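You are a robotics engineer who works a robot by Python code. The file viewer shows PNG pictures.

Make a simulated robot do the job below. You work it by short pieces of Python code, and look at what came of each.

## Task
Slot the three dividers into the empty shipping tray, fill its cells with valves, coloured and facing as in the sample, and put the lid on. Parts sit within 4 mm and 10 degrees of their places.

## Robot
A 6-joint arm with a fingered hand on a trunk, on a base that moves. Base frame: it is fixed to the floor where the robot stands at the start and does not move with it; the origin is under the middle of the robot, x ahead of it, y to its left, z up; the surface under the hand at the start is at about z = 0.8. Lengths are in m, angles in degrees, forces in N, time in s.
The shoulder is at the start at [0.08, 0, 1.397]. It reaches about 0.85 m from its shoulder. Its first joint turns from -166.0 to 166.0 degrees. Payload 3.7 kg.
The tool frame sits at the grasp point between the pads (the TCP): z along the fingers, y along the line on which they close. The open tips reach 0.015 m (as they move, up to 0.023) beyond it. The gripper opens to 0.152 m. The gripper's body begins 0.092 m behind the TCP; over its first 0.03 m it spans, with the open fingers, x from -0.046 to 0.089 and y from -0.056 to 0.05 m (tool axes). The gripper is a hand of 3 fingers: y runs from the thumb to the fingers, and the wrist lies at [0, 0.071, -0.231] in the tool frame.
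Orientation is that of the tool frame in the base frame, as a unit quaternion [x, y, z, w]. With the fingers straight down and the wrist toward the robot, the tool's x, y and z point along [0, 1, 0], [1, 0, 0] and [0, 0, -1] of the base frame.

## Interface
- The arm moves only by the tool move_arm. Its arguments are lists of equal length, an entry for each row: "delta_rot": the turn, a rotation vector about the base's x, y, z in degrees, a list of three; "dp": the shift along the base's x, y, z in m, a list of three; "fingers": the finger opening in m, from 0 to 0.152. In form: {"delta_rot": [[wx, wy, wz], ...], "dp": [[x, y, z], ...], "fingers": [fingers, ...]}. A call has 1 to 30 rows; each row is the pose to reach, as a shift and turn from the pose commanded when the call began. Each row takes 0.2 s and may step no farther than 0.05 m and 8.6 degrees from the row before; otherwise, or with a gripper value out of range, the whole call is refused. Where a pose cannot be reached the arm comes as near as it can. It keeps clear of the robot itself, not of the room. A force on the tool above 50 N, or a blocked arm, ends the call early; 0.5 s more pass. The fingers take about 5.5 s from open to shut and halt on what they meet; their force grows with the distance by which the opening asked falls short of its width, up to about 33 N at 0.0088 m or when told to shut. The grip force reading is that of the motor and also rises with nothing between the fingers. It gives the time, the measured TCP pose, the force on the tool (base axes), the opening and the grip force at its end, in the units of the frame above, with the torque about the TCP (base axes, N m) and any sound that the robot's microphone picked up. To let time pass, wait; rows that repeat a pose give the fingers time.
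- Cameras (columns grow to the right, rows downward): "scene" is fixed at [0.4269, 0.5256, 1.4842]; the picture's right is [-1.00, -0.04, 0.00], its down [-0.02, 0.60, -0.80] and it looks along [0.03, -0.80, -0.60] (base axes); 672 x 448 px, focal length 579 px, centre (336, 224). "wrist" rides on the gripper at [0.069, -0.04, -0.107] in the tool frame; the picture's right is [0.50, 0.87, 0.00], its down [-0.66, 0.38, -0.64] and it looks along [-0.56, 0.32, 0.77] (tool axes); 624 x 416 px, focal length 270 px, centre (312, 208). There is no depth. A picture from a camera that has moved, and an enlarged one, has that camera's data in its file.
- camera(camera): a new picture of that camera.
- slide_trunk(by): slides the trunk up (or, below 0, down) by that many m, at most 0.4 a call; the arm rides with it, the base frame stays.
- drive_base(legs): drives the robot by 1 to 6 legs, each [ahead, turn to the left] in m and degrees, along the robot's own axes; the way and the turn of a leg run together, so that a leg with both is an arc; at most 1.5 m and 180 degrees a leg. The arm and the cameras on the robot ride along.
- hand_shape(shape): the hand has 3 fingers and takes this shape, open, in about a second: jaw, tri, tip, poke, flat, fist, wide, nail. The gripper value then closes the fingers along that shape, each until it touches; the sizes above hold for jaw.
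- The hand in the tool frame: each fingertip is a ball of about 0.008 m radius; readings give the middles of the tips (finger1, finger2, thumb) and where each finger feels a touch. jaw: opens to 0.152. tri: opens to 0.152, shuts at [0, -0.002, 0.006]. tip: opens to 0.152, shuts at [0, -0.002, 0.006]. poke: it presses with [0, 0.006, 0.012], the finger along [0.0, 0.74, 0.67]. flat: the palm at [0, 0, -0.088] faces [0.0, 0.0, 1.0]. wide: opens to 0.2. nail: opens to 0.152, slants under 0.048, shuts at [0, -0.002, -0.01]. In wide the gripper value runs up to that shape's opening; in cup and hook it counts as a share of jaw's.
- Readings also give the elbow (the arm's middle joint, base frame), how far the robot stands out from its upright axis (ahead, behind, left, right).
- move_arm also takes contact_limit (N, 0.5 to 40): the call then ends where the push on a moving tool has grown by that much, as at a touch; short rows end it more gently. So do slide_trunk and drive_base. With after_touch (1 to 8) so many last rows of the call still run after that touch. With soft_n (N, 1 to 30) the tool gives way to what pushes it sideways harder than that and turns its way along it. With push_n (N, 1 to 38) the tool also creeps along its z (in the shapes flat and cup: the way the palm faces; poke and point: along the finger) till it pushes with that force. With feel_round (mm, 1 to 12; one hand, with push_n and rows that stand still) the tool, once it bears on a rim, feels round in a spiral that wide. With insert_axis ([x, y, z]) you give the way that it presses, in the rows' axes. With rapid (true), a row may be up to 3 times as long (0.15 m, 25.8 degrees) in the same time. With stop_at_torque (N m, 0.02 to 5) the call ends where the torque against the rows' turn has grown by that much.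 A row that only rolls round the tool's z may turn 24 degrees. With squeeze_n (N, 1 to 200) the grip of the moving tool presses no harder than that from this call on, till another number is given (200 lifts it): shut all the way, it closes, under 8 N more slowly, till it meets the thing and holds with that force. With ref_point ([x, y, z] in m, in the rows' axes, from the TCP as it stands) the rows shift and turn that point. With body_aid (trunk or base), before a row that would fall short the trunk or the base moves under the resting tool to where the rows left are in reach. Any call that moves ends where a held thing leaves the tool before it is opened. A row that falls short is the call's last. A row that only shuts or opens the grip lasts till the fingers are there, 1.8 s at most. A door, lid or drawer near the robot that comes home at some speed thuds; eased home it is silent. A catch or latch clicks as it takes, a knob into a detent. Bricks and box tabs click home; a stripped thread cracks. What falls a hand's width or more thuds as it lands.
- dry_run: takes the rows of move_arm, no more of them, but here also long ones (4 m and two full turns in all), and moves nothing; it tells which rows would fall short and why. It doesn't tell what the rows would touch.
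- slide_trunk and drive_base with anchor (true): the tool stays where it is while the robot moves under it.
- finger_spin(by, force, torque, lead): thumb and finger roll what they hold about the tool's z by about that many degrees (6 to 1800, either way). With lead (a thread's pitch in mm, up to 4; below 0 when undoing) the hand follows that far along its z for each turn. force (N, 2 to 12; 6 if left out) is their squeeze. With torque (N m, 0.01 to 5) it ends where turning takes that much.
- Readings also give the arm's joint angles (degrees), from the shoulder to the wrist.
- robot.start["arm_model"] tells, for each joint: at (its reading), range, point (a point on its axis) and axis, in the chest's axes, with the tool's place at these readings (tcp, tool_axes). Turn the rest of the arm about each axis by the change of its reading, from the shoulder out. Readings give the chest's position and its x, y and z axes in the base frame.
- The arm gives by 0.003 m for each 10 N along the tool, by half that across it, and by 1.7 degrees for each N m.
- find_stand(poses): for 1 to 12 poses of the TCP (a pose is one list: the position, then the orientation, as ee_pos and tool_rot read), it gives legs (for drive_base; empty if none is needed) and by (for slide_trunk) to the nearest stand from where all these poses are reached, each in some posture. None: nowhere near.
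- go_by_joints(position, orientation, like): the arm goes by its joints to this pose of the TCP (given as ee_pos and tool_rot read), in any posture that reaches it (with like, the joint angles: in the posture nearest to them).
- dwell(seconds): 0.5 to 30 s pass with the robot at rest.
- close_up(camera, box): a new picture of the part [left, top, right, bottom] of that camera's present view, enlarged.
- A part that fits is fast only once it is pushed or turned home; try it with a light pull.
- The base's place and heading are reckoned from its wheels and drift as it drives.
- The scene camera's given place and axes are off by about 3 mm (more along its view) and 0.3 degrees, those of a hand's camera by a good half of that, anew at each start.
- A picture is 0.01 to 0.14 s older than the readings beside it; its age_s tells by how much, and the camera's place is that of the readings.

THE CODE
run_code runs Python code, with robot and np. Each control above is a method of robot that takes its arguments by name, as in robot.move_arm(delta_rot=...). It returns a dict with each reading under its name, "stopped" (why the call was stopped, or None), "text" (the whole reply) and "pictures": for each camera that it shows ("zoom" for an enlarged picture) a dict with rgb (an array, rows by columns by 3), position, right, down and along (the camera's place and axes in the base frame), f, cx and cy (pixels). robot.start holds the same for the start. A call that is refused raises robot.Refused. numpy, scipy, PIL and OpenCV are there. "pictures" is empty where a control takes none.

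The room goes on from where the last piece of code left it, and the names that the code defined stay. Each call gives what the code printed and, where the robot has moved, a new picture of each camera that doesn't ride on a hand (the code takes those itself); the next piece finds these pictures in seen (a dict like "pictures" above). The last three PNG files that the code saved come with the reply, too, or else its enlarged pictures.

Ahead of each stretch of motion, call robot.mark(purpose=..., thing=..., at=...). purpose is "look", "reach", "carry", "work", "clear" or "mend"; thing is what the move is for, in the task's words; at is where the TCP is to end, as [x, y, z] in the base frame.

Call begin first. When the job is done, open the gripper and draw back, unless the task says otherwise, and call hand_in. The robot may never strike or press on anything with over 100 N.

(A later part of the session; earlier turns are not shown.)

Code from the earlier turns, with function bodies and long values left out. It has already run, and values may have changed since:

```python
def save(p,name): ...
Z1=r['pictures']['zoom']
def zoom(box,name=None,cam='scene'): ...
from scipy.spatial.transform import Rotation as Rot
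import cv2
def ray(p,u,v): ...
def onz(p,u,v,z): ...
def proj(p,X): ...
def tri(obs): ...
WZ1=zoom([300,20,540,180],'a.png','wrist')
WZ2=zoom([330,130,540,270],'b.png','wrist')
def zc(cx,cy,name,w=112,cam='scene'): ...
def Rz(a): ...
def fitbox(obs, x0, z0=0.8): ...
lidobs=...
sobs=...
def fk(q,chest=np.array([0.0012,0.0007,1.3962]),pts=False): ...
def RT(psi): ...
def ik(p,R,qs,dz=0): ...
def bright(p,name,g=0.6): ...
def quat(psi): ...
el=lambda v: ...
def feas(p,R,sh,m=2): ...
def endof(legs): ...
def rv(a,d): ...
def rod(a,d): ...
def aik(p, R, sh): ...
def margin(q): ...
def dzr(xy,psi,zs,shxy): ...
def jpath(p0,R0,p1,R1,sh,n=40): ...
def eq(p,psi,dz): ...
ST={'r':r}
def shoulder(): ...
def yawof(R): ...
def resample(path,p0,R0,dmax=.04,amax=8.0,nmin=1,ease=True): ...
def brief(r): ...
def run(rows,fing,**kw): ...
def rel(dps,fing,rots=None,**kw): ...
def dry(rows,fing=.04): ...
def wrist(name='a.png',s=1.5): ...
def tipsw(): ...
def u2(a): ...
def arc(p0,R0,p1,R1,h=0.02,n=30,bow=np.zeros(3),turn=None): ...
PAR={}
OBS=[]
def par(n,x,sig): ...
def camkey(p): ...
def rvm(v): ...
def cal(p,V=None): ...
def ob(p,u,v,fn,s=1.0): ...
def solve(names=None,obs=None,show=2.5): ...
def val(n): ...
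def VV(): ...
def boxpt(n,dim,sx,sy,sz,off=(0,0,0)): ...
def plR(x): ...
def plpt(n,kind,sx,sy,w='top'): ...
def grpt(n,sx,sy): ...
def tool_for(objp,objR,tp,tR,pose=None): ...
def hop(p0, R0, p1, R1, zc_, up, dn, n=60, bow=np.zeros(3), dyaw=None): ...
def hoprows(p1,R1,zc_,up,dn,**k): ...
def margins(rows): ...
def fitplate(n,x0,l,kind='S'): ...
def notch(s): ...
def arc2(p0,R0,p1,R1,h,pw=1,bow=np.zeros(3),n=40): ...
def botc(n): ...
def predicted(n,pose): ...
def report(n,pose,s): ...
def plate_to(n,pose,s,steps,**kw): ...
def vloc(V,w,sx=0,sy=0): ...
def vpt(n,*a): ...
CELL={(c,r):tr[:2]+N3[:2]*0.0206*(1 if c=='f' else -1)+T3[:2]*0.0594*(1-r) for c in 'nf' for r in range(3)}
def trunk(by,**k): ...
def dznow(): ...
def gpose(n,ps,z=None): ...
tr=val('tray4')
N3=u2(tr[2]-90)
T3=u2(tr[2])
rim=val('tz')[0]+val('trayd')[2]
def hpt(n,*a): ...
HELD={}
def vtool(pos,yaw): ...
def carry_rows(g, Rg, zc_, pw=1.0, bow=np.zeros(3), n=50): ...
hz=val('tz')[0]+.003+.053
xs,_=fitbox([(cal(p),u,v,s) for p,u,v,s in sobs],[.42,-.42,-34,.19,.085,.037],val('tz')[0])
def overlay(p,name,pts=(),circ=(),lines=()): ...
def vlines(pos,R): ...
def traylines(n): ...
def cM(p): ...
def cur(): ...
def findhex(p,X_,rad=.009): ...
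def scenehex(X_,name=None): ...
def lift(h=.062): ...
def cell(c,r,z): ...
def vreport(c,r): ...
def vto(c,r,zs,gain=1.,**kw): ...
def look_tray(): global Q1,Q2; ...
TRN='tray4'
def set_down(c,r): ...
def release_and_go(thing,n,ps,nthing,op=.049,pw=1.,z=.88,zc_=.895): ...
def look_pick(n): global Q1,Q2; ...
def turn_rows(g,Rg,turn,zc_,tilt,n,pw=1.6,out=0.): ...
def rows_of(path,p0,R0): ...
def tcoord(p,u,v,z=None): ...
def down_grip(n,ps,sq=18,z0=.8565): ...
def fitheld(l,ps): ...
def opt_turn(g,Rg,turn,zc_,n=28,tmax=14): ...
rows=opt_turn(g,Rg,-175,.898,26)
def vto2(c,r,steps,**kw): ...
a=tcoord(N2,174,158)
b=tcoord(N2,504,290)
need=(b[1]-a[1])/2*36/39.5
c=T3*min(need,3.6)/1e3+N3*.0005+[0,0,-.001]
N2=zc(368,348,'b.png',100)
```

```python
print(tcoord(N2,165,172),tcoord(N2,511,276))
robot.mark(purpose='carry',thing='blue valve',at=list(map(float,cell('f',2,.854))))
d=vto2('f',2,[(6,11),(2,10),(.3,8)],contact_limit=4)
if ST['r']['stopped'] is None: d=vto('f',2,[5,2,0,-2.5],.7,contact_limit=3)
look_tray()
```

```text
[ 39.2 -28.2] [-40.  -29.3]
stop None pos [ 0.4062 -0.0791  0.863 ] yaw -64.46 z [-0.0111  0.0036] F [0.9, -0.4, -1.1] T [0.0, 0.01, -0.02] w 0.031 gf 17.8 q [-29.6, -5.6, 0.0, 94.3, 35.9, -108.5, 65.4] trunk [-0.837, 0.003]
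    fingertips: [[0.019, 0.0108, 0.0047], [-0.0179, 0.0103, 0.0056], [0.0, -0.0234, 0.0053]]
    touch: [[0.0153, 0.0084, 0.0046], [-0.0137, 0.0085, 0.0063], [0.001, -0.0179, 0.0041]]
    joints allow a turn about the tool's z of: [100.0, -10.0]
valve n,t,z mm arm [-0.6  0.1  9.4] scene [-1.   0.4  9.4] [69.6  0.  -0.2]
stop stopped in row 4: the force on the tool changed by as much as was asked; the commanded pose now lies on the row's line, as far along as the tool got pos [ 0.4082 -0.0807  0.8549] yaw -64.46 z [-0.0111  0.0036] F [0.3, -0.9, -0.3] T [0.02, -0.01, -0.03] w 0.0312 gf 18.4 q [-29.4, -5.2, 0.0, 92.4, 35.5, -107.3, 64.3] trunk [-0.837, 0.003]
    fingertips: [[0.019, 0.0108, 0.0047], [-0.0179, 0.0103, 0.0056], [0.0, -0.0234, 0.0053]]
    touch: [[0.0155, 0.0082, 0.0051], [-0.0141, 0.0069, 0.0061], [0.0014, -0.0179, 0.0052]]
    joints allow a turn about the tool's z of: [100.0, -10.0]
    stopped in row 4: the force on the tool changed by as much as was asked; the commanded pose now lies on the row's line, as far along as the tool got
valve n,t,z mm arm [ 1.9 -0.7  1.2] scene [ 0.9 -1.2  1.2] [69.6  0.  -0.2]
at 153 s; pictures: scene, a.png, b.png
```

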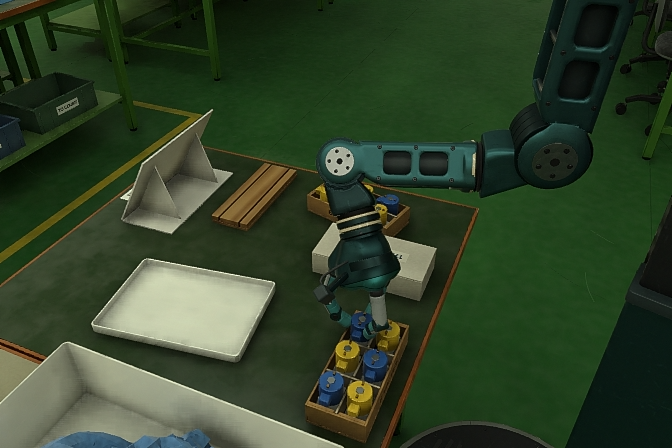

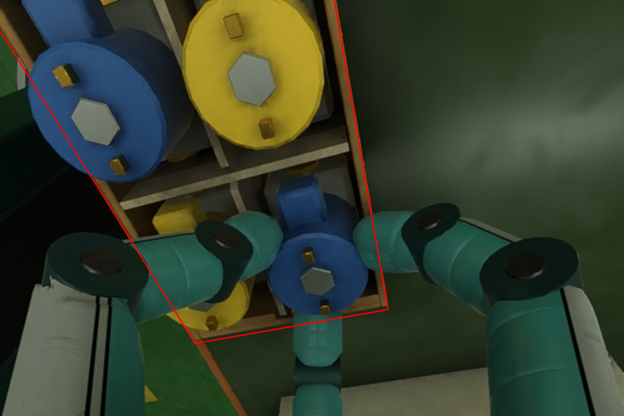

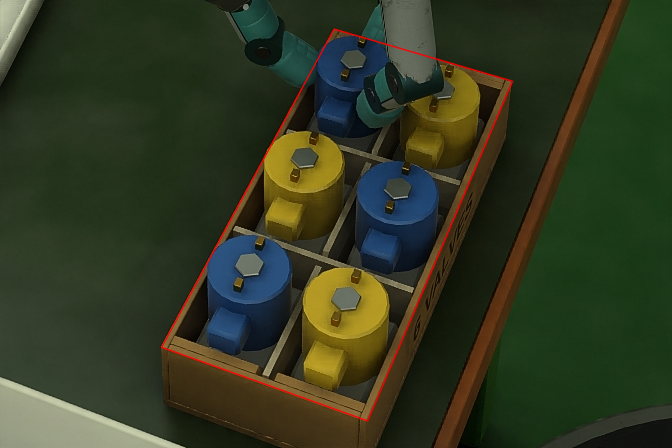

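```python
par('lid',[.389,-.26,-20.3],[.02,.02,3]);par('lidd',[.1976,.0945,.0433],.003);k0=len(OBS)
for p,u,v,s in lidobs: ob(p,u,v,boxpt('lid','lidd',*s),1.2)
solve(['lid','lidd'],OBS[k0:]);print(val('lid'),val('lidd'))
def lidgrasp(z):
    x,y,a=val('lid');return np.array([x,y,z])+u2(a+90)*.0198-u2(a)*.011,RT(a+210)
sc=np.r_[xs[:2],0]+Rz(xs[2])@[-xs[3]/2,xs[4]/2,0];g,Rg=lidgrasp(.882)
print('lone finger to sample corner',(g+u2(val('lid')[2]-90)*.082-sc)[:2])
p0,R0=cur();robot.mark(purpose='clear',thing='blue valve',at=list(map(float,p0+[0,0,.024])))
rel([[0,0,0]],.047)
p0,R0=cur();up=[(p0+[0,0,z],R0) for z in (.008,.02,.028)]
rows=up+resample(arc2(*up[-1],g,Rg,.004),*up[-1],nmin=19);print(margins(rows))
if ST['r']['grip_width']>.043 and dry(rows):
    robot.mark(purpose='reach',thing='lid',at=list(map(float,lidgrasp(.837)[0])))
    run(rows,[.047]*3+[.148]*(len(rows)-3))
    WL=wrist(None);V=VV()
    def lidlines(n='lid'): V=VV();return [[boxpt(n,'lidd',*s,z)(V) for s in ((1,1),(1,-1),(-1,-1),(-1,1))] for z in (1,)]
    Q1=zoom([0,0,624,416],None,'wrist');overlay(WL,'a.png',lines=lidlines()+traylines(TRN));Q2=zc(357,368,'b.png',200)
    for k in CELL:
        h=scenehex(cell(*k,hz))
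        if h is not None: d=h-cell(*k,hz);print(k,round(d@N3*1e3,1),round(d@T3*1e3,1))
```

```text
rms 0.57 []
[  0.3873  -0.2578 -20.3128] [0.1979 0.0946 0.0434]
lone finger to sample corner [-0.0083  0.0181]
stop None pos [ 0.407  -0.0798  0.8548] yaw -64.46 z [-0.0111  0.0036] F [-0.1, -0.2, -0.8] T [0.0, -0.01, 0.03] w 0.0475 gf 0.0 q [-29.4, -5.4, 0.0, 92.5, 35.6, -107.3, 64.2] trunk [-0.837, 0.003]
    mean force: [0.57, -0.02, 0.31]
    fingertips: [[0.0267, 0.0163, 0.0066], [-0.0269, 0.0154, 0.0057], [-0.0006, -0.032, 0.0057]]
    joints allow a turn about the tool's z of: [100.0, -10.0]
[7, 4, 3, 4, 6, 8, 10, 12, 14, 16, 18, 21, 23, 26, 28, 31, 34, 37, 37, 37, 37, 37]
22 every row is in reach
stop None pos [ 0.3846 -0.2352  0.8819] yaw -169.77 z [0.0033 0.0102] F [0.0, 0.4, 0.1] T [0.02, -0.01, -0.02] w 0.1478 gf 0.1 q [8.8, -18.6, 0.0, 109.9, 34.0, -68.6, 120.7] trunk [-0.837, 0.003]
    fingertips: [[0.0709, 0.0411, 0.0064], [-0.0711, 0.0416, 0.0059], [-0.0001, -0.0815, 0.0059]]
    joints allow a turn about the tool's z of: [30.0, -70.0]
('n', 0) -0.1 0.6
('n', 1) -0.6 0.3
('n', 2) 0.4 -0.1
('f', 0) -0.1 0.2
('f', 1) 0.1 -0.4
('f', 2) 0.7 -2.2
at 159 s; pictures: scene, a.png, b.png
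```

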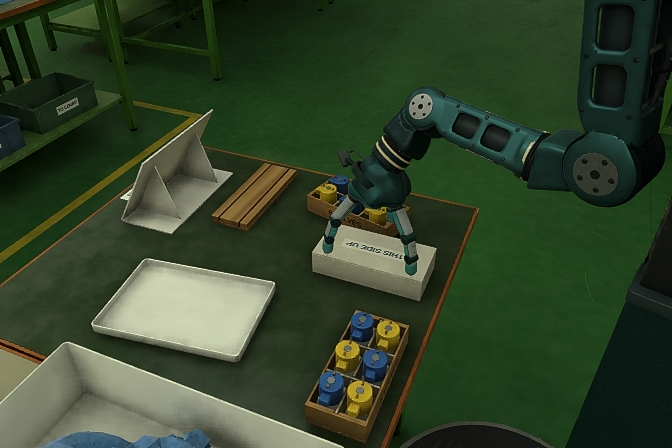

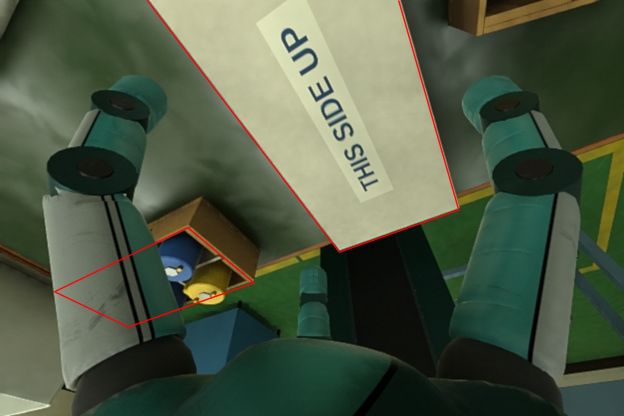

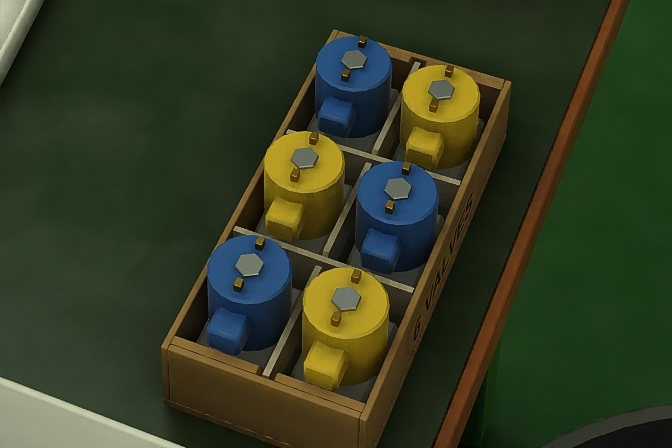

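```python
par('samp',xs[:3],[.01,.01,2]);par('sv',[0,0,.0593,.0206,.056],[.005,.0001,.002,.002,.004])
kw=camkey(WZ1);PAR[kw]['s']=np.array([.005,.005,.002,.2,.2,.5])
def svp(i,j): return lambda V: np.r_[V['samp'][:2],V['tz']]+rvm([0,0,V['samp'][2]])@np.array([V['sv'][0]+i*V['sv'][2],V['sv'][1]+j*V['sv'][3],V['sv'][4]])
o_=[(p,np.array([u,v],float),boxpt('samp','trayd',*s),1.5) for p,u,v,s in sobs+[(WZ1,447,54,(-1,1,1)),(WZ1,108,210,(-1,-1,1)),(WZ1,99,171,(-1,-1,0)),(WZ2,220,379,(1,-1,1)),(WZ1,388,31,(-1,1,0))]]
for (i,j),l in {(-1,-1):[(Z1,491,197),(WZ1,237,314)],(-1,1):[(Z1,431,248),(WZ1,399,248)],(0,-1):[(Z1,360,146),(WZ2,238,210)],(0,1):[(Z1,299,194),(WZ2,395,158)],(1,-1):[(Z1,236,96),(WZ2,278,341)],(1,1):[(Z1,173,143),(WZ2,415,301)]}.items():
    for p,u,v in l: o_.append((p,np.array([u,v],float),svp(i,j),1.))
solve(['samp','sv',kw],o_);print(val('sv'),PAR['sv']['sd'],val(kw))
hz2=val('tz')[0]+val('sv')[4]
for k in CELL:
    h=scenehex(cell(*k,hz2));d=h-np.r_[tr[:2],0];print(k,np.round([d@N3*1e3,d@T3*1e3],1))
N2=zc(372,338,'a.png',100);N3z=zc(350,395,'b.png',130);Q1=zoom([140,190,290,320],'c.png','wrist')
```

```text
rms 2.26 [((447.0, 54.0), [2.2, -5.4]), ((99.0, 171.0), [0.6, -2.6]), ((388.0, 31.0), [0.7, -4.6]), ((491.0, 197.0), [-3.3, 0.9]), ((237.0, 314.0), [4.4, 0.6]), ((431.0, 248.0), [-3.3, 0.7]), ((360.0, 146.0), [-3.0, 0.9]), ((238.0, 210.0), [3.8, -0.4]), ((299.0, 194.0), [-3.5, 1.1]), ((395.0, 158.0), [3.0, -0.9]), ((236.0, 96.0), [-3.3, 2.3]), ((278.0, 341.0), [4.2, -1.6]), ((173.0, 143.0), [-3.2, 1.3]), ((415.0, 301.0), [3.5, -0.8])]
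[0.     0.     0.0593 0.0206 0.056 ] [0.0005 0.0001 0.0003 0.0002 0.0004] [-0.  0.  0.  0. -0.  0.]
('n', 0) [-20.7  58.9]
('n', 1) [-21.2  -0.7]
('n', 2) [-20.2 -60.4]
('f', 0) [20.5 58.5]
('f', 1) [20.7 -1.4]
('f', 2) [ 21.3 -62.5]
at 159 s; pictures: a.png, b.png, c.png
```

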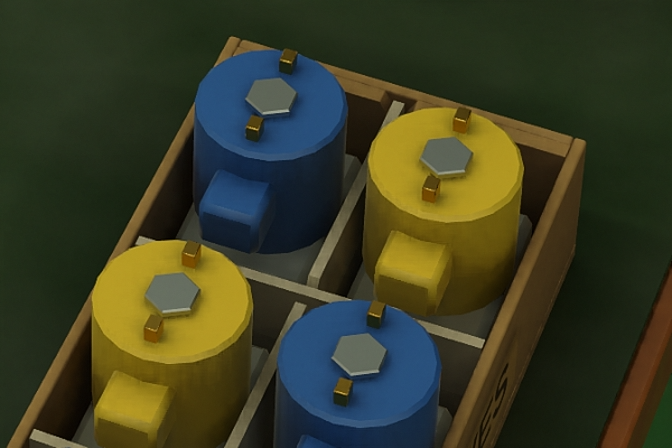

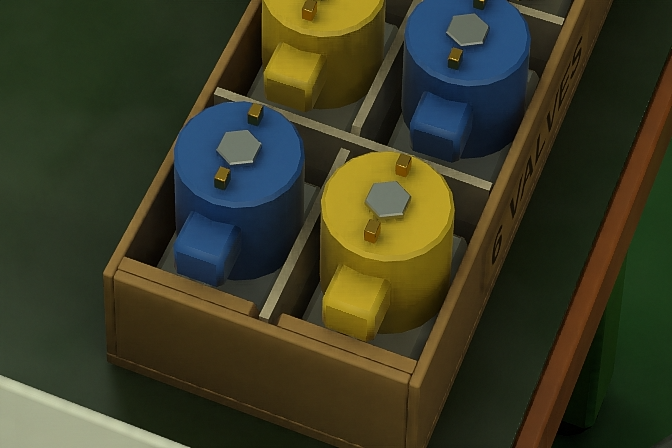

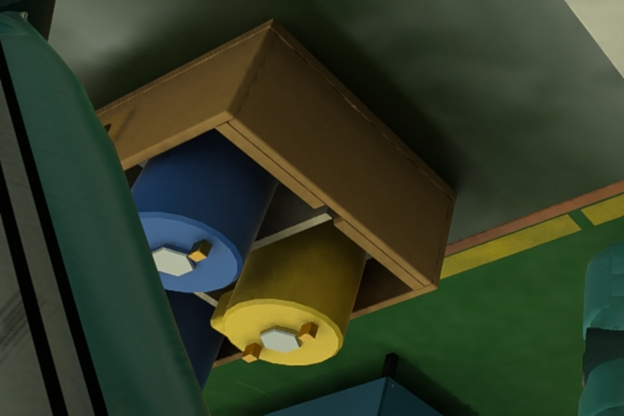

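```python
PAR[kw]['x']=np.array([.001,.001,0,0,0,0]);solve(['samp','sv',kw],o_);print(val('sv'),PAR['sv']['sd'],val(kw))
hz2=val('tz')[0]+val('sv')[4]
for k in CELL:
    h=scenehex(cell(*k,hz2));d=h-np.r_[tr[:2],0];print(k,np.round([d@N3*1e3,d@T3*1e3],1))
for a,b in (((271,96),(173,261)),((446,156),(280,340))):
    X_,e=tri([(cal(N2),*a),(cal(Q1),*b)]);d=X_-np.r_[tr[:2],val('tz')];print(d@N3,d@T3,d[2],e)
for a,b in (((229,36),(227,113)),((586,141),(438,287))):
    X_,e=tri([(cal(N2),*a),(cal(Q1),*b)]);d=X_-np.r_[tr[:2],val('tz')];print('corner',d@N3,d@T3,d[2],e)
print(tcoord(N2,139,240),tcoord(N2,484,343),tcoord(N3z,216,91),tcoord(N3z,490,186))
```

```text
rms 0.48 []
[-0.0018  0.      0.0595  0.0207  0.057 ] [0.0003 0.0001 0.0002 0.0001 0.0003] [-0.0001  0.0008  0.0007  0.0031  0.0609  0.1147]
('n', 0) [-21.   59.6]
('n', 1) [-21.4   0. ]
('n', 2) [-20.4 -59.5]
('f', 0) [20.2 59.3]
('f', 1) [20.4 -0.6]
('f', 2) [ 21.  -61.6]
0.02172911467755958 -0.06337280371168401 0.05524927096268284 [array([ 0.5, -0. ]), array([ 0., -0.])]
-0.01966162222047477 -0.06102200392103165 0.055179720448837344 [array([-0.6,  0.2]), array([0.8, 0.4])]
corner 0.0434327746301748 -0.09544449017876386 0.03594047954004842 [array([ 1.2, -0.1]), array([-0.7, -0.4])]
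corner -0.04245213143458065 -0.09579265122967777 0.03513190513935904 [array([-0.6,  0.4]), array([0.7, 0.4])]
[ 39.  -28.1] [-39.9 -29.3] [39.5 30. ] [-39.4  31.1]
at 159 s; pictures: 449_zoom.png, 450_zoom.png, 451_zoom.png
```

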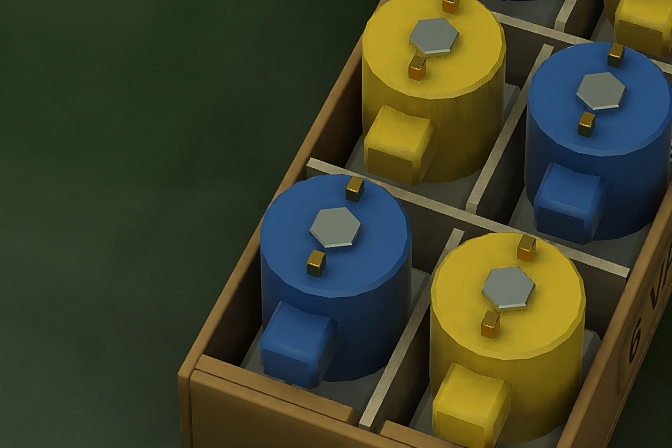

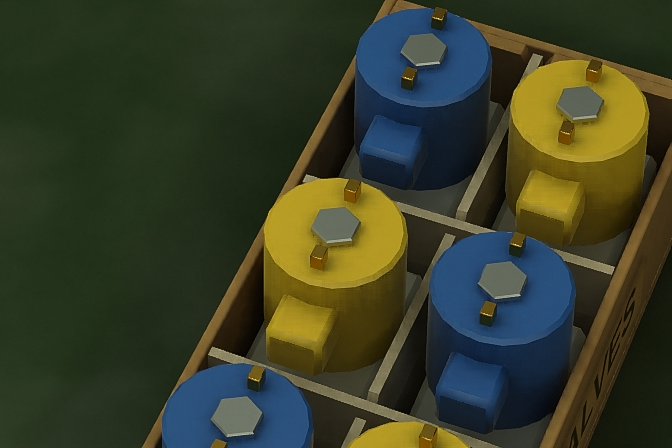

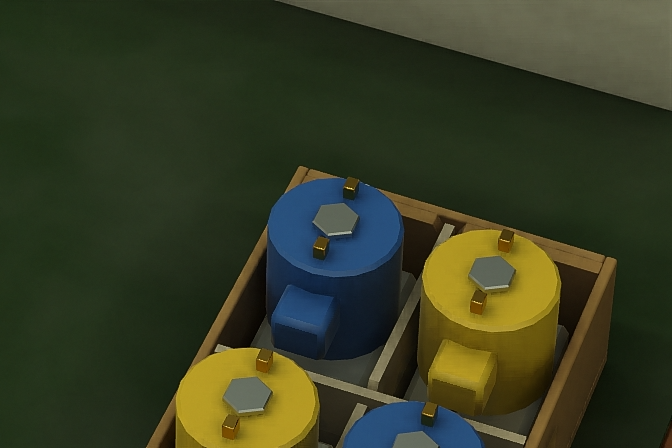

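```python
g,Rg=lidgrasp(.837)
run([(g+[0,0,z],Rg) for z in (.036,.022,.010,.003,0)],.148)
print(g-cur()[0])
if ST['r']['stopped'] is None and np.linalg.norm(ST['r']['wrist_force'])<3 and 'touch' not in ST['r']['text']:
    rel([[0,0,0]],0.,squeeze_n=12)
WL=wrist();Q2=zc(372,245,'b.png',190)
```

```text
stop None pos [ 0.3842 -0.2349  0.8372] yaw -170.92 z [ 0.0035 -0.0082] F [0.9, -0.2, -0.9] T [0.0, 0.03, 0.01] w 0.1478 gf 0.1 q [8.0, -17.7, 0.0, 99.2, 35.8, -59.2, 115.6] trunk [-0.837, 0.003]
    fingertips: [[0.0709, 0.0411, 0.0064], [-0.0711, 0.0416, 0.0059], [-0.0001, -0.0815, 0.0059]]
    joints allow a turn about the tool's z of: [30.0, -90.0]
[-0.0004 -0.0005 -0.0002]
stop None pos [ 0.3844 -0.2352  0.837 ] yaw -170.75 z [ 0.0061 -0.0052] F [-0.6, 1.1, 0.6] T [0.06, 0.02, -0.02] w 0.1193 gf 11.8 q [8.0, -17.7, 0.0, 99.3, 35.8, -59.3, 115.6] trunk [-0.837, 0.003]
    mean force: [-0.04, 0.18, -0.03]
    fingertips: [[0.0645, 0.0383, 0.0063], [-0.0537, 0.0299, 0.0074], [-0.0001, -0.0619, 0.0071]]
    touch: [[0.0616, 0.0353, 0.0058], [-0.0483, 0.033, 0.0062], [0.0048, -0.059, 0.0052]]
    joints allow a turn about the tool's z of: [30.0, -90.0]
at 163 s; pictures: scene, a.png, b.png
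```

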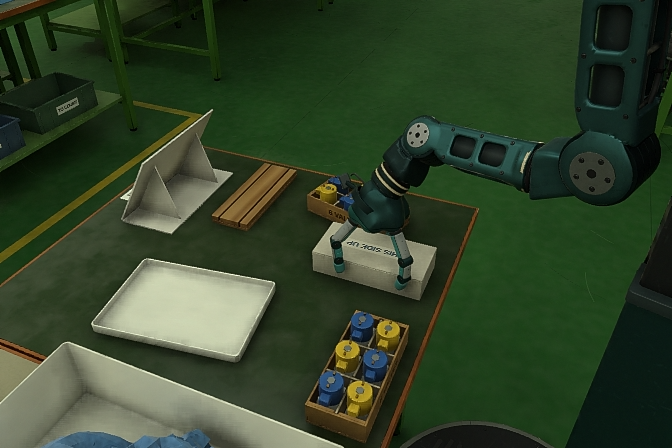

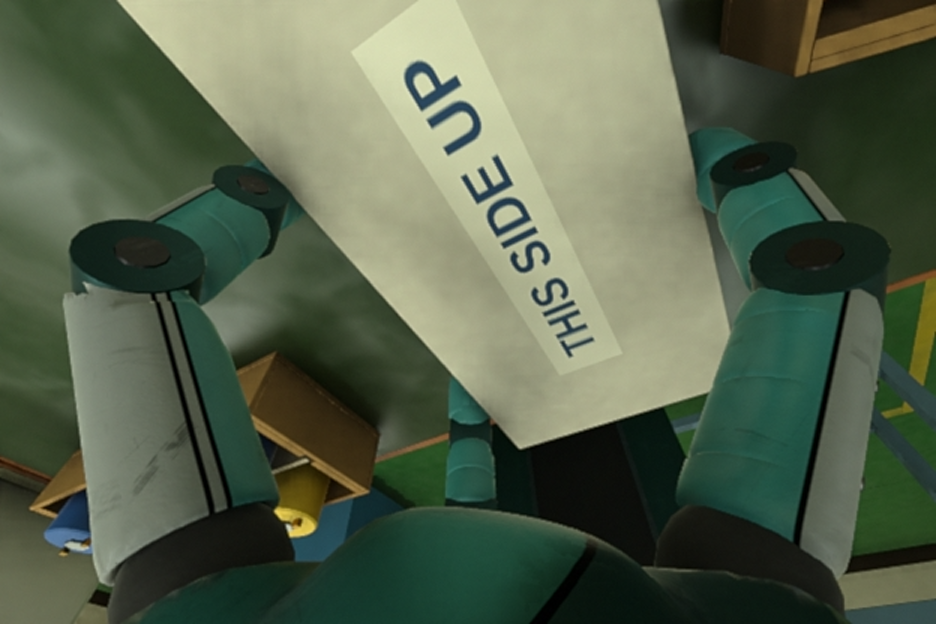

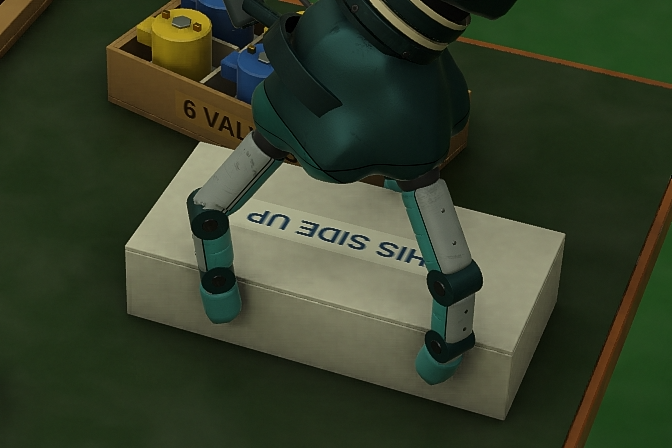

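```python
robot.mark(purpose='carry',thing='lid',at=list(map(float,np.r_[tr[:2],.854]-N3*.022-T3*.011)))
lift(.072)
WL=wrist();Q2=zc(375,226,'b.png',165)
```

```text
stop None pos [ 0.3817 -0.2342  0.9112] yaw -170.92 z [ 0.0033 -0.0054] F [-0.7, -0.6, 0.4] T [0.05, 0.02, -0.01] w 0.1183 gf 12.3 q [8.2, -19.9, 0.0, 117.0, 32.0, -72.2, 124.9] trunk [-0.837, 0.003]
    fingertips: [[0.0645, 0.0383, 0.0063], [-0.0524, 0.0297, 0.0071], [-0.0002, -0.0613, 0.0065]]
    touch: [[0.0601, 0.0351, 0.0063], [-0.0471, 0.0332, 0.0067], [0.0056, -0.0584, 0.0053]]
    joints allow a turn about the tool's z of: [20.0, -60.0]
at 164 s; pictures: scene, a.png, b.png
```

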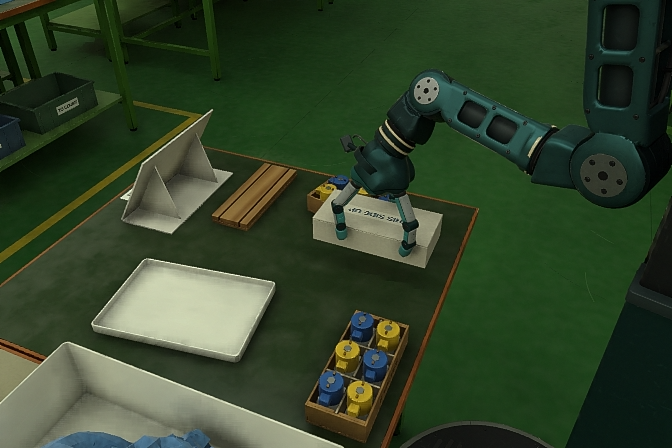

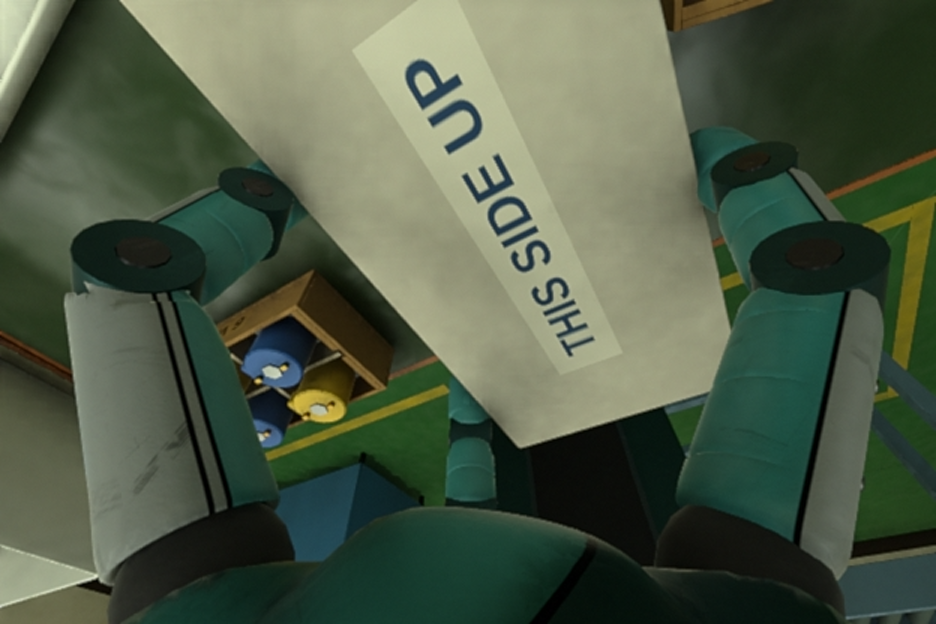

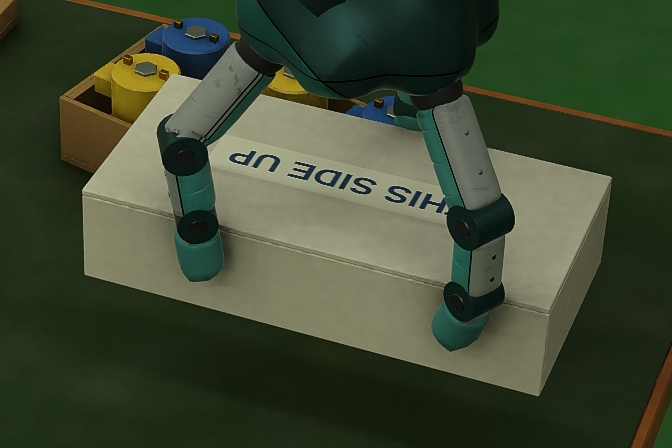

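```python
def lpt(n,sx,sy,sz): return lambda V: V[n][:3]+plR(V[n])@(np.array([sx/2,sy/2,sz])*V['lidd'])
def fitlid(l,x0,sz=.002):
    par('lh',x0,[.01,.01,sz,3,2,2]);solve(['lh'],[(p,np.array([u,v],float),lpt('lh',*s),1.) for p,u,v,s in l if camkey(p)])
    x=val('lh');p0,R0=cur();HELD['p']=R0.T@(x[:3]-p0);HELD['R']=R0.T@plR(x);print('lid',x,PAR['lh']['sd'],'in tool',HELD['p'])
    d=x[:3]-np.r_[tr[:2],rim];print('n,t,z',np.round([d@N3*1e3,d@T3*1e3,d[2]*1e3],1),'yaw',x[3]-tr[2])
fitlid([(Q2,172,74,(1,-1,1)),(Q2,82,190,(1,1,1)),(Q2,84,274,(1,1,0)),(Q2,550,310,(-1,1,1)),(Q2,539,396,(-1,1,0)),(Q2,612,178,(-1,-1,1)),(Q2,601,261,(-1,-1,0)),(WL,521/1.5,448/1.5,(-1,1,1))],[.385,-.258,.8745,-20.3,0,0])
g,Rg=vtool(np.r_[tr[:2],.869],tr[2]);print(g,Rg[:,2])
p0,R0=cur();rows=resample(arc2(p0,R0,g,Rg,.004),p0,R0);print(margins(rows))
if dry(rows,0.):
    run(rows,0.)
    WL=wrist();Q2=zc(357,358,'b.png',246);print(cur()[0]-g)
```

```text
rms 0.56 []
lid [  0.3846  -0.2594   0.8736 -20.6949  -0.3352   0.1683] [0.0002 0.0006 0.0005 0.1708 0.1624 0.2361] in tool [0.0251 0.0012 0.0377]
n,t,z [  61.5 -239.3   35.4] yaw -90.32121073583318
[ 0.3851 -0.0164  0.9065] [ 0.0061 -0.0032 -1.    ]
[29, 29, 28, 28, 28, 28, 29, 27, 26, 24, 22, 21, 20]
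13 every row is in reach
stop None pos [ 0.3875 -0.0188  0.9056] yaw -80.48 z [ 0.0083 -0.0033] F [-0.8, 0.3, 0.0] T [0.04, -0.01, 0.0] w 0.1182 gf 12.4 q [-43.4, -13.0, 0.0, 110.8, 40.0, -96.0, 94.3] trunk [-0.837, 0.003]
    fingertips: [[0.0645, 0.0383, 0.0063], [-0.0524, 0.0297, 0.0071], [-0.0002, -0.0613, 0.0065]]
    touch: [[0.0613, 0.035, 0.0059], [-0.0465, 0.0336, 0.0068], [0.0054, -0.058, 0.0052]]
    joints allow a turn about the tool's z of: [60.0, -30.0]
[ 0.0024 -0.0024 -0.0009]
at 167 s; pictures: scene, a.png, b.png
```

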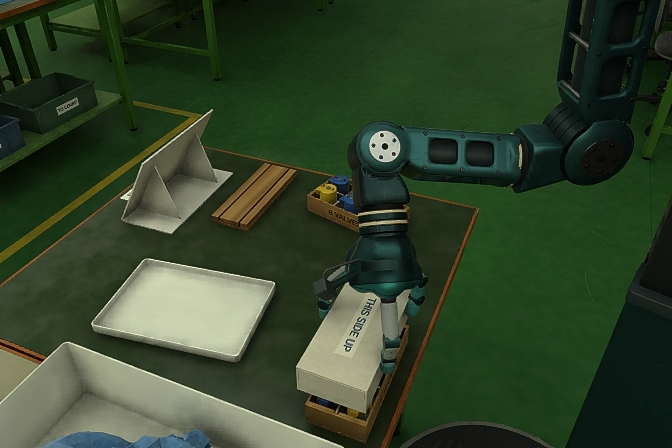

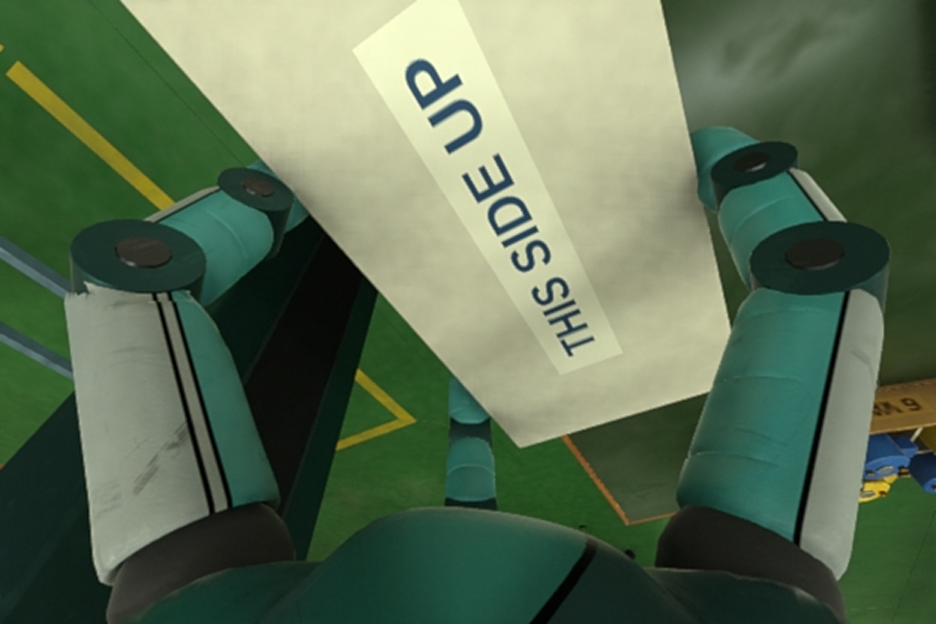

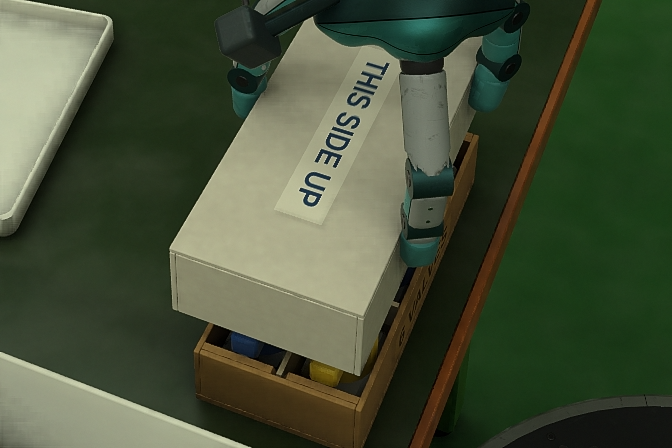

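```python
def lidnow():
    p0,R0=cur();return np.r_[p0+R0@HELD['p'],Rot.from_matrix(R0@HELD['R']).as_euler('ZYX',degrees=True)]
def fitlid(l,x0):
    par('lh',x0,[.003,.003,.001,.3,.3,.3]);PAR['lh']['x'][:2]+=.0005;solve(['lh'],[(p,np.array([u,v],float),lpt('lh',*s),1.) for p,u,v,s in l if camkey(p)])
    x=val('lh');p0,R0=cur();HELD['p']=R0.T@(x[:3]-p0);HELD['R']=R0.T@plR(x);print('prior',x0,'\nlid',x,PAR['lh']['sd'])
    d=x[:3]-np.r_[tr[:2],rim];print('n,t,z',np.round([d@N3*1e3,d@T3*1e3,d[2]*1e3],1),'yaw',x[3]-tr[2])
fitlid([(Q2,169,248,(1,-1,1)),(Q2,173,309,(1,-1,0)),(Q2,363,316,(1,1,1)),(Q2,360,376,(1,1,0)),(WL,521/1.5,448/1.5,(-1,1,1))],lidnow())
run([vtool(np.r_[tr[:2],z],tr[2]) for z in (.864,.858,.851,.846,.8435)],0.,contact_limit=3)
Q2=zc(352,372,None,190);save(Q2,'a.png');Q3=zc(340,405,'b.png',112);WL=wrist(None)
x=lidnow();print(x)
def lidl(x): return [[x[:3]+plR(x)@(np.array([a/2,b/2,z])*val('lidd')) for a,b in ((1,1),(1,-1),(-1,-1),(-1,1))] for z in (0,1)]
overlay(Q2,'c.png',lines=lidl(x))
```

```text
rms 0.47 []
prior [ 0.4127 -0.016   0.8681 69.7392 -0.0366 -0.1197] 
lid [ 0.4136 -0.017   0.8687 69.4157  0.1097 -0.1601] [0.0004 0.0007 0.0008 0.1851 0.2307 0.2408]
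n,t,z [ 4.3 -2.  30.5] yaw -0.21061334001161924
stop None pos [ 0.3857 -0.0144  0.8799] yaw -79.90 z [ 0.0085 -0.0053] F [0.3, 0.3, 0.4] T [-0.02, -0.01, -0.03] w 0.1182 gf 12.0 q [-44.4, -13.0, 0.0, 105.2, 39.7, -91.5, 91.0] trunk [-0.837, 0.003]
    fingertips: [[0.0645, 0.0383, 0.0063], [-0.0524, 0.0297, 0.0071], [-0.0002, -0.0613, 0.0065]]
    touch: [[0.0611, 0.0353, 0.0054], [-0.0472, 0.0325, 0.0063], [0.0066, -0.058, 0.0044]]
    joints allow a turn about the tool's z of: [60.0, -40.0]
[ 0.4118 -0.0124  0.8431 69.9956  0.2161 -0.2089]
at 169 s; pictures: scene, a.png, b.png, c.png
```

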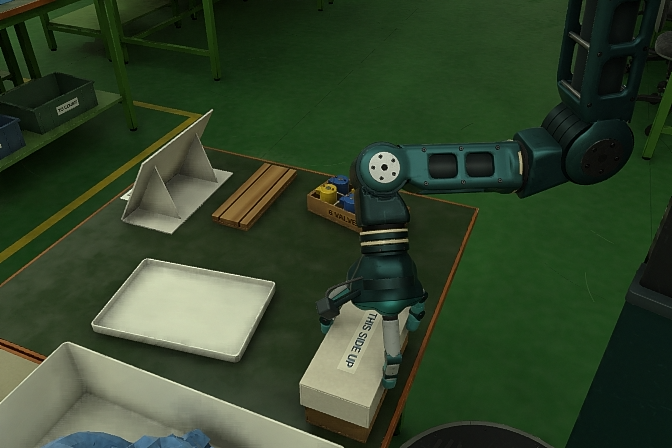

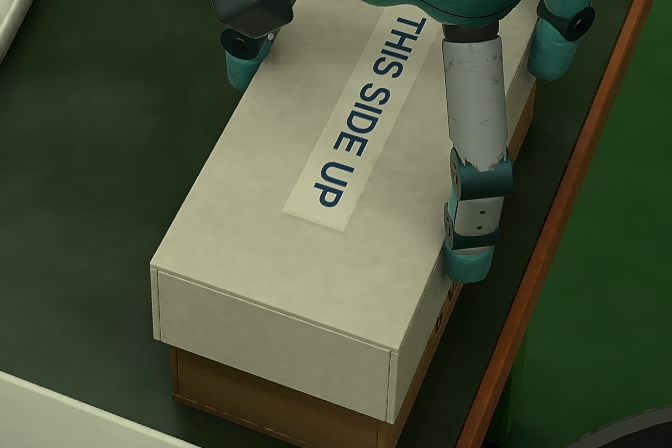

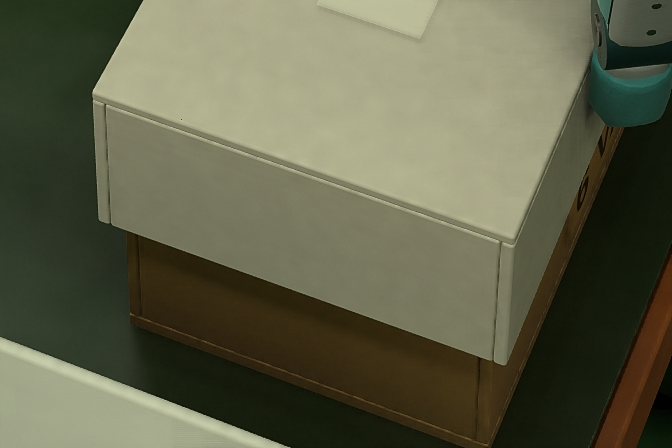

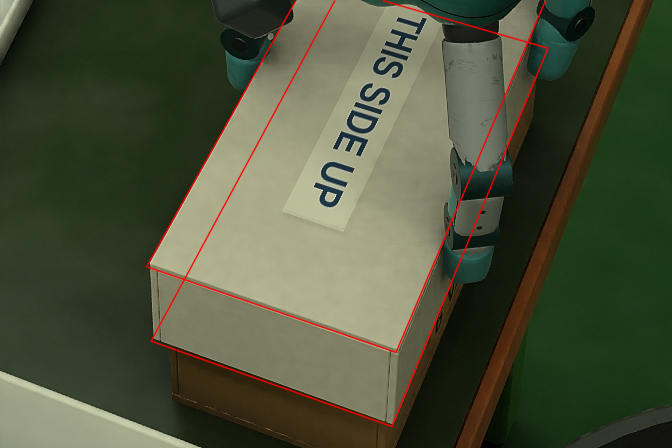

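```python
def edge_obs(p,A_,B_,ss,sign=1):
    # find the strongest brightness step across the predicted edge
    c=cal(p);gim=cv2.GaussianBlur(p['rgb'].astype(np.float32).mean(2),(0,0),.8);out=[]
    from scipy.ndimage import map_coordinates
    for s in ss:
        a=proj(c,A_+(B_-A_)*s);b=proj(c,A_+(B_-A_)*(s+.01));t=(b-a)/np.linalg.norm(b-a);n=np.array([-t[1],t[0]])
        k=np.arange(-8,8.01,.25);prof=np.mean([map_coordinates(gim,((a+t*j-.5)[None]+k[:,None]*n)[:,::-1].T,order=1) for j in range(-3,4)],0)
        gr=np.abs(np.gradient(prof));out.append(a+n*k[gr.argmax()])
    return out
def fitlid2(l,pe,ss):
    x0=lidnow();par('lh',x0,[.003,.003,.0008,.5,.25,.25]);PAR['lh']['x'][:2]+=.0003;V=VV()
    uv=edge_obs(pe,lpt('lh',1,-1,1)(V),lpt('lh',-1,-1,1)(V),ss);par('es',[1-2*s for s in ss],.1)
    o_=[(p,np.array([u,v],float),lpt('lh',*s),1.) for p,u,v,s in l if camkey(p)]+[(pe,q,(lambda V,i=i:lpt('lh',V['es'][i],-1,1)(V)),.8) for i,q in enumerate(uv)]
    solve(['lh','es'],o_);x=val('lh');p0,R0=cur();HELD['p']=R0.T@(x[:3]-p0);HELD['R']=R0.T@plR(x);print('prior',x0,'\nlid',x,PAR['lh']['sd'])
    d=x[:3]-np.r_[tr[:2],rim];print('n,t,z',np.round([d@N3*1e3,d@T3*1e3,d[2]*1e3],1),'yaw',x[3]-tr[2])
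fitlid2([(Q3,92,94,(1,-1,1)),(Q3,99,221,(1,-1,0)),(Q3,516,242,(1,1,1)),(Q3,507,366,(1,1,0)),(WL,521/1.5,448/1.5,(-1,1,1))],Q2,[.08,.2,.35,.5,.84])
V=VV();print([proj(cal(Q3),boxpt(TRN,'trayd',*s)(V)) for s in ((1,-1,0),(1,1,0))])
```

```text
rms 2.56 [((308.11298558372044, -39.638006189773584), [10.8, 1.3])]
prior [ 0.4118 -0.0124  0.8431 69.9956  0.2161 -0.2089] 
lid [ 0.4114 -0.0132  0.8433 70.3449  0.235  -0.7102] [0.0003 0.0005 0.0006 0.1299 0.1811 0.1973]
n,t,z [0.9 0.8 5.1] yaw 0.7186476473944339
[array([131.1644, 322.9132]), array([488.586 , 454.2169])]
at 169 s; pictures: none, as the robot has not moved
```

```python
p0,R0=cur();x=np.array([0.4118,-0.0124,0.8431,69.9956,0.2161,-0.2089]);HELD['p']=R0.T@(x[:3]-p0);HELD['R']=R0.T@plR(x)
Q4=zc(362,338,None,150)
fitlid2([(Q3,92,94,(1,-1,1)),(Q3,99,221,(1,-1,0)),(Q3,516,242,(1,1,1)),(Q3,507,366,(1,1,0)),(WL,521/1.5,448/1.5,(-1,1,1))],Q4,[.06,.15,.25,.35,.45,.54])
overlay(Q4,'a.png',lines=lidl(val('lh')))
```

```text
rms 0.7 []
prior [ 0.4118 -0.0124  0.8431 69.9956  0.2161 -0.2089] 
lid [ 0.4111 -0.0129  0.8434 70.1392  0.1175 -0.5413] [0.0002 0.0005 0.0006 0.1048 0.1793 0.1805]
n,t,z [0.5 1.  5.2] yaw 0.5129045091330937
at 169 s; pictures: a.png
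```

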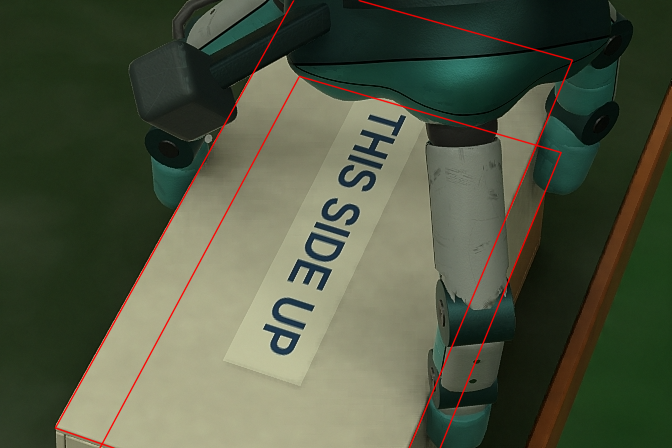

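```python
run([vtool(np.r_[tr[:2],rim+z/1e3],tr[2]+.1) for z in (3.5,1.5,-1,-4,-8)],0.,contact_limit=3)
x=lidnow();print(x,x[2]-rim)
Q3=zc(340,405,'b.png',112);WL=wrist('c.png');Q4=zc(357,365,None,220);overlay(Q4,'a.png',lines=lidl(x))
```

```text
stop None pos [ 0.3834 -0.0154  0.8674] yaw -80.36 z [-0.0002  0.002 ] F [-0.2, 0.0, -0.5] T [-0.03, 0.0, 0.01] w 0.1178 gf 11.9 q [-43.8, -12.9, 0.0, 102.3, 40.1, -89.7, 89.4] trunk [-0.837, 0.003]
    fingertips: [[0.066, 0.0379, 0.0063], [-0.0524, 0.0297, 0.0071], [-0.0002, -0.0613, 0.0065]]
    touch: [[0.0602, 0.0346, 0.0051], [-0.0467, 0.0328, 0.0065], [0.0055, -0.0582, 0.0047]]
    joints allow a turn about the tool's z of: [60.0, -40.0]
[ 0.4085 -0.0139  0.8306 69.6829 -0.105   0.0679] -0.007578676745148116
at 170 s; pictures: scene, b.png, c.png, a.png
```

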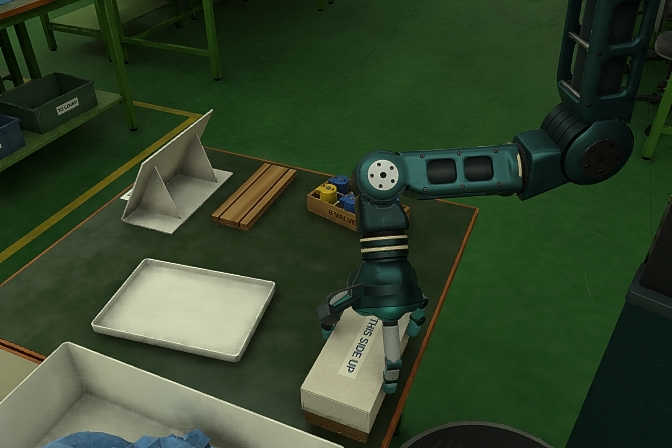

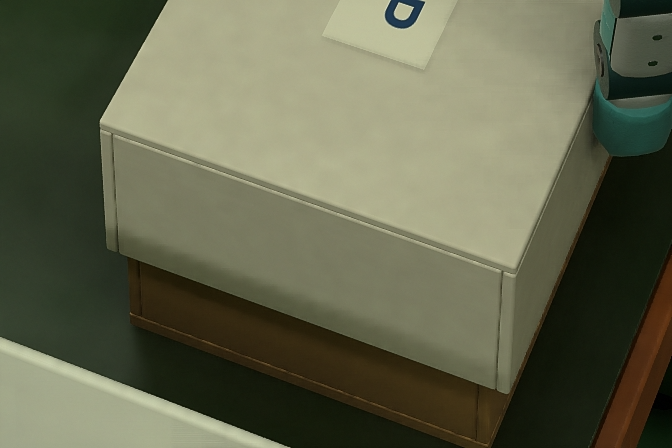

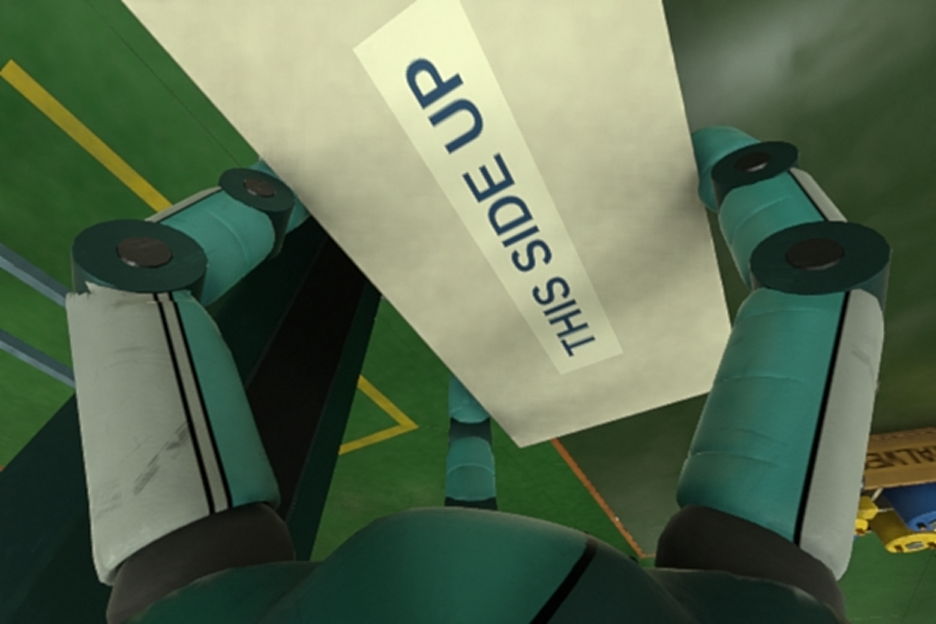

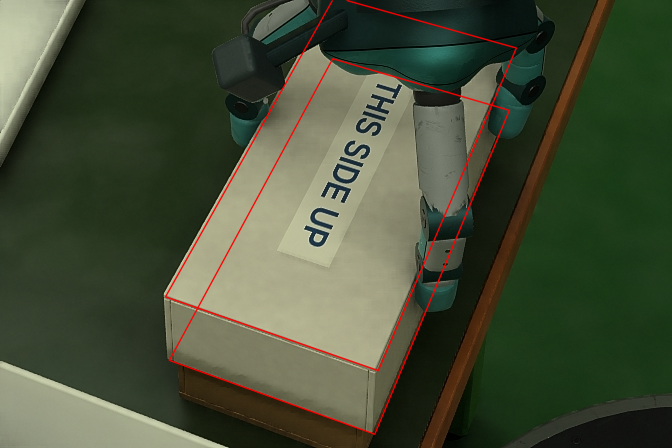

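```python
robot.mark(purpose='work',thing='lid',at=list(map(float,vtool(np.r_[tr[:2],.817],tr[2])[0])))
rel([[.0008,0,-z/1e3] for z in (4,8,11,13,15,17,19,21)],0.,contact_limit=7)
x=lidnow();print(x,x[2]-rim)
Q3=zc(340,405,'b.png',112);WL=wrist('c.png');Q4=zc(357,365,None,220);overlay(Q4,'a.png',lines=lidl(x))
```

```text
stop stopped in row 7: the force on the tool changed by as much as was asked; the commanded pose now lies on the row's line, as far along as the tool got pos [ 0.3848 -0.0147  0.8552] yaw -80.36 z [0.0017 0.0042] F [-0.3, 0.2, 1.7] T [-0.01, -0.02, 0.01] w 0.118 gf 12.4 q [-43.9, -12.4, 0.0, 99.1, 40.2, -87.5, 87.7] trunk [-0.837, 0.003]
    fingertips: [[0.066, 0.0379, 0.0063], [-0.0524, 0.0297, 0.0071], [-0.0002, -0.0613, 0.0065]]
    touch: [[0.0606, 0.0358, 0.0059], [-0.047, 0.0334, 0.0062], [0.0053, -0.0578, 0.0058]]
    joints allow a turn about the tool's z of: [60.0, -50.0]
    stopped in row 7: the force on the tool changed by as much as was asked; the commanded pose now lies on the row's line, as far along as the tool got
[ 0.4099 -0.0131  0.8185 69.683  -0.2575  0.0129] -0.01973996458241223
at 172 s; pictures: scene, b.png, c.png, a.png
```

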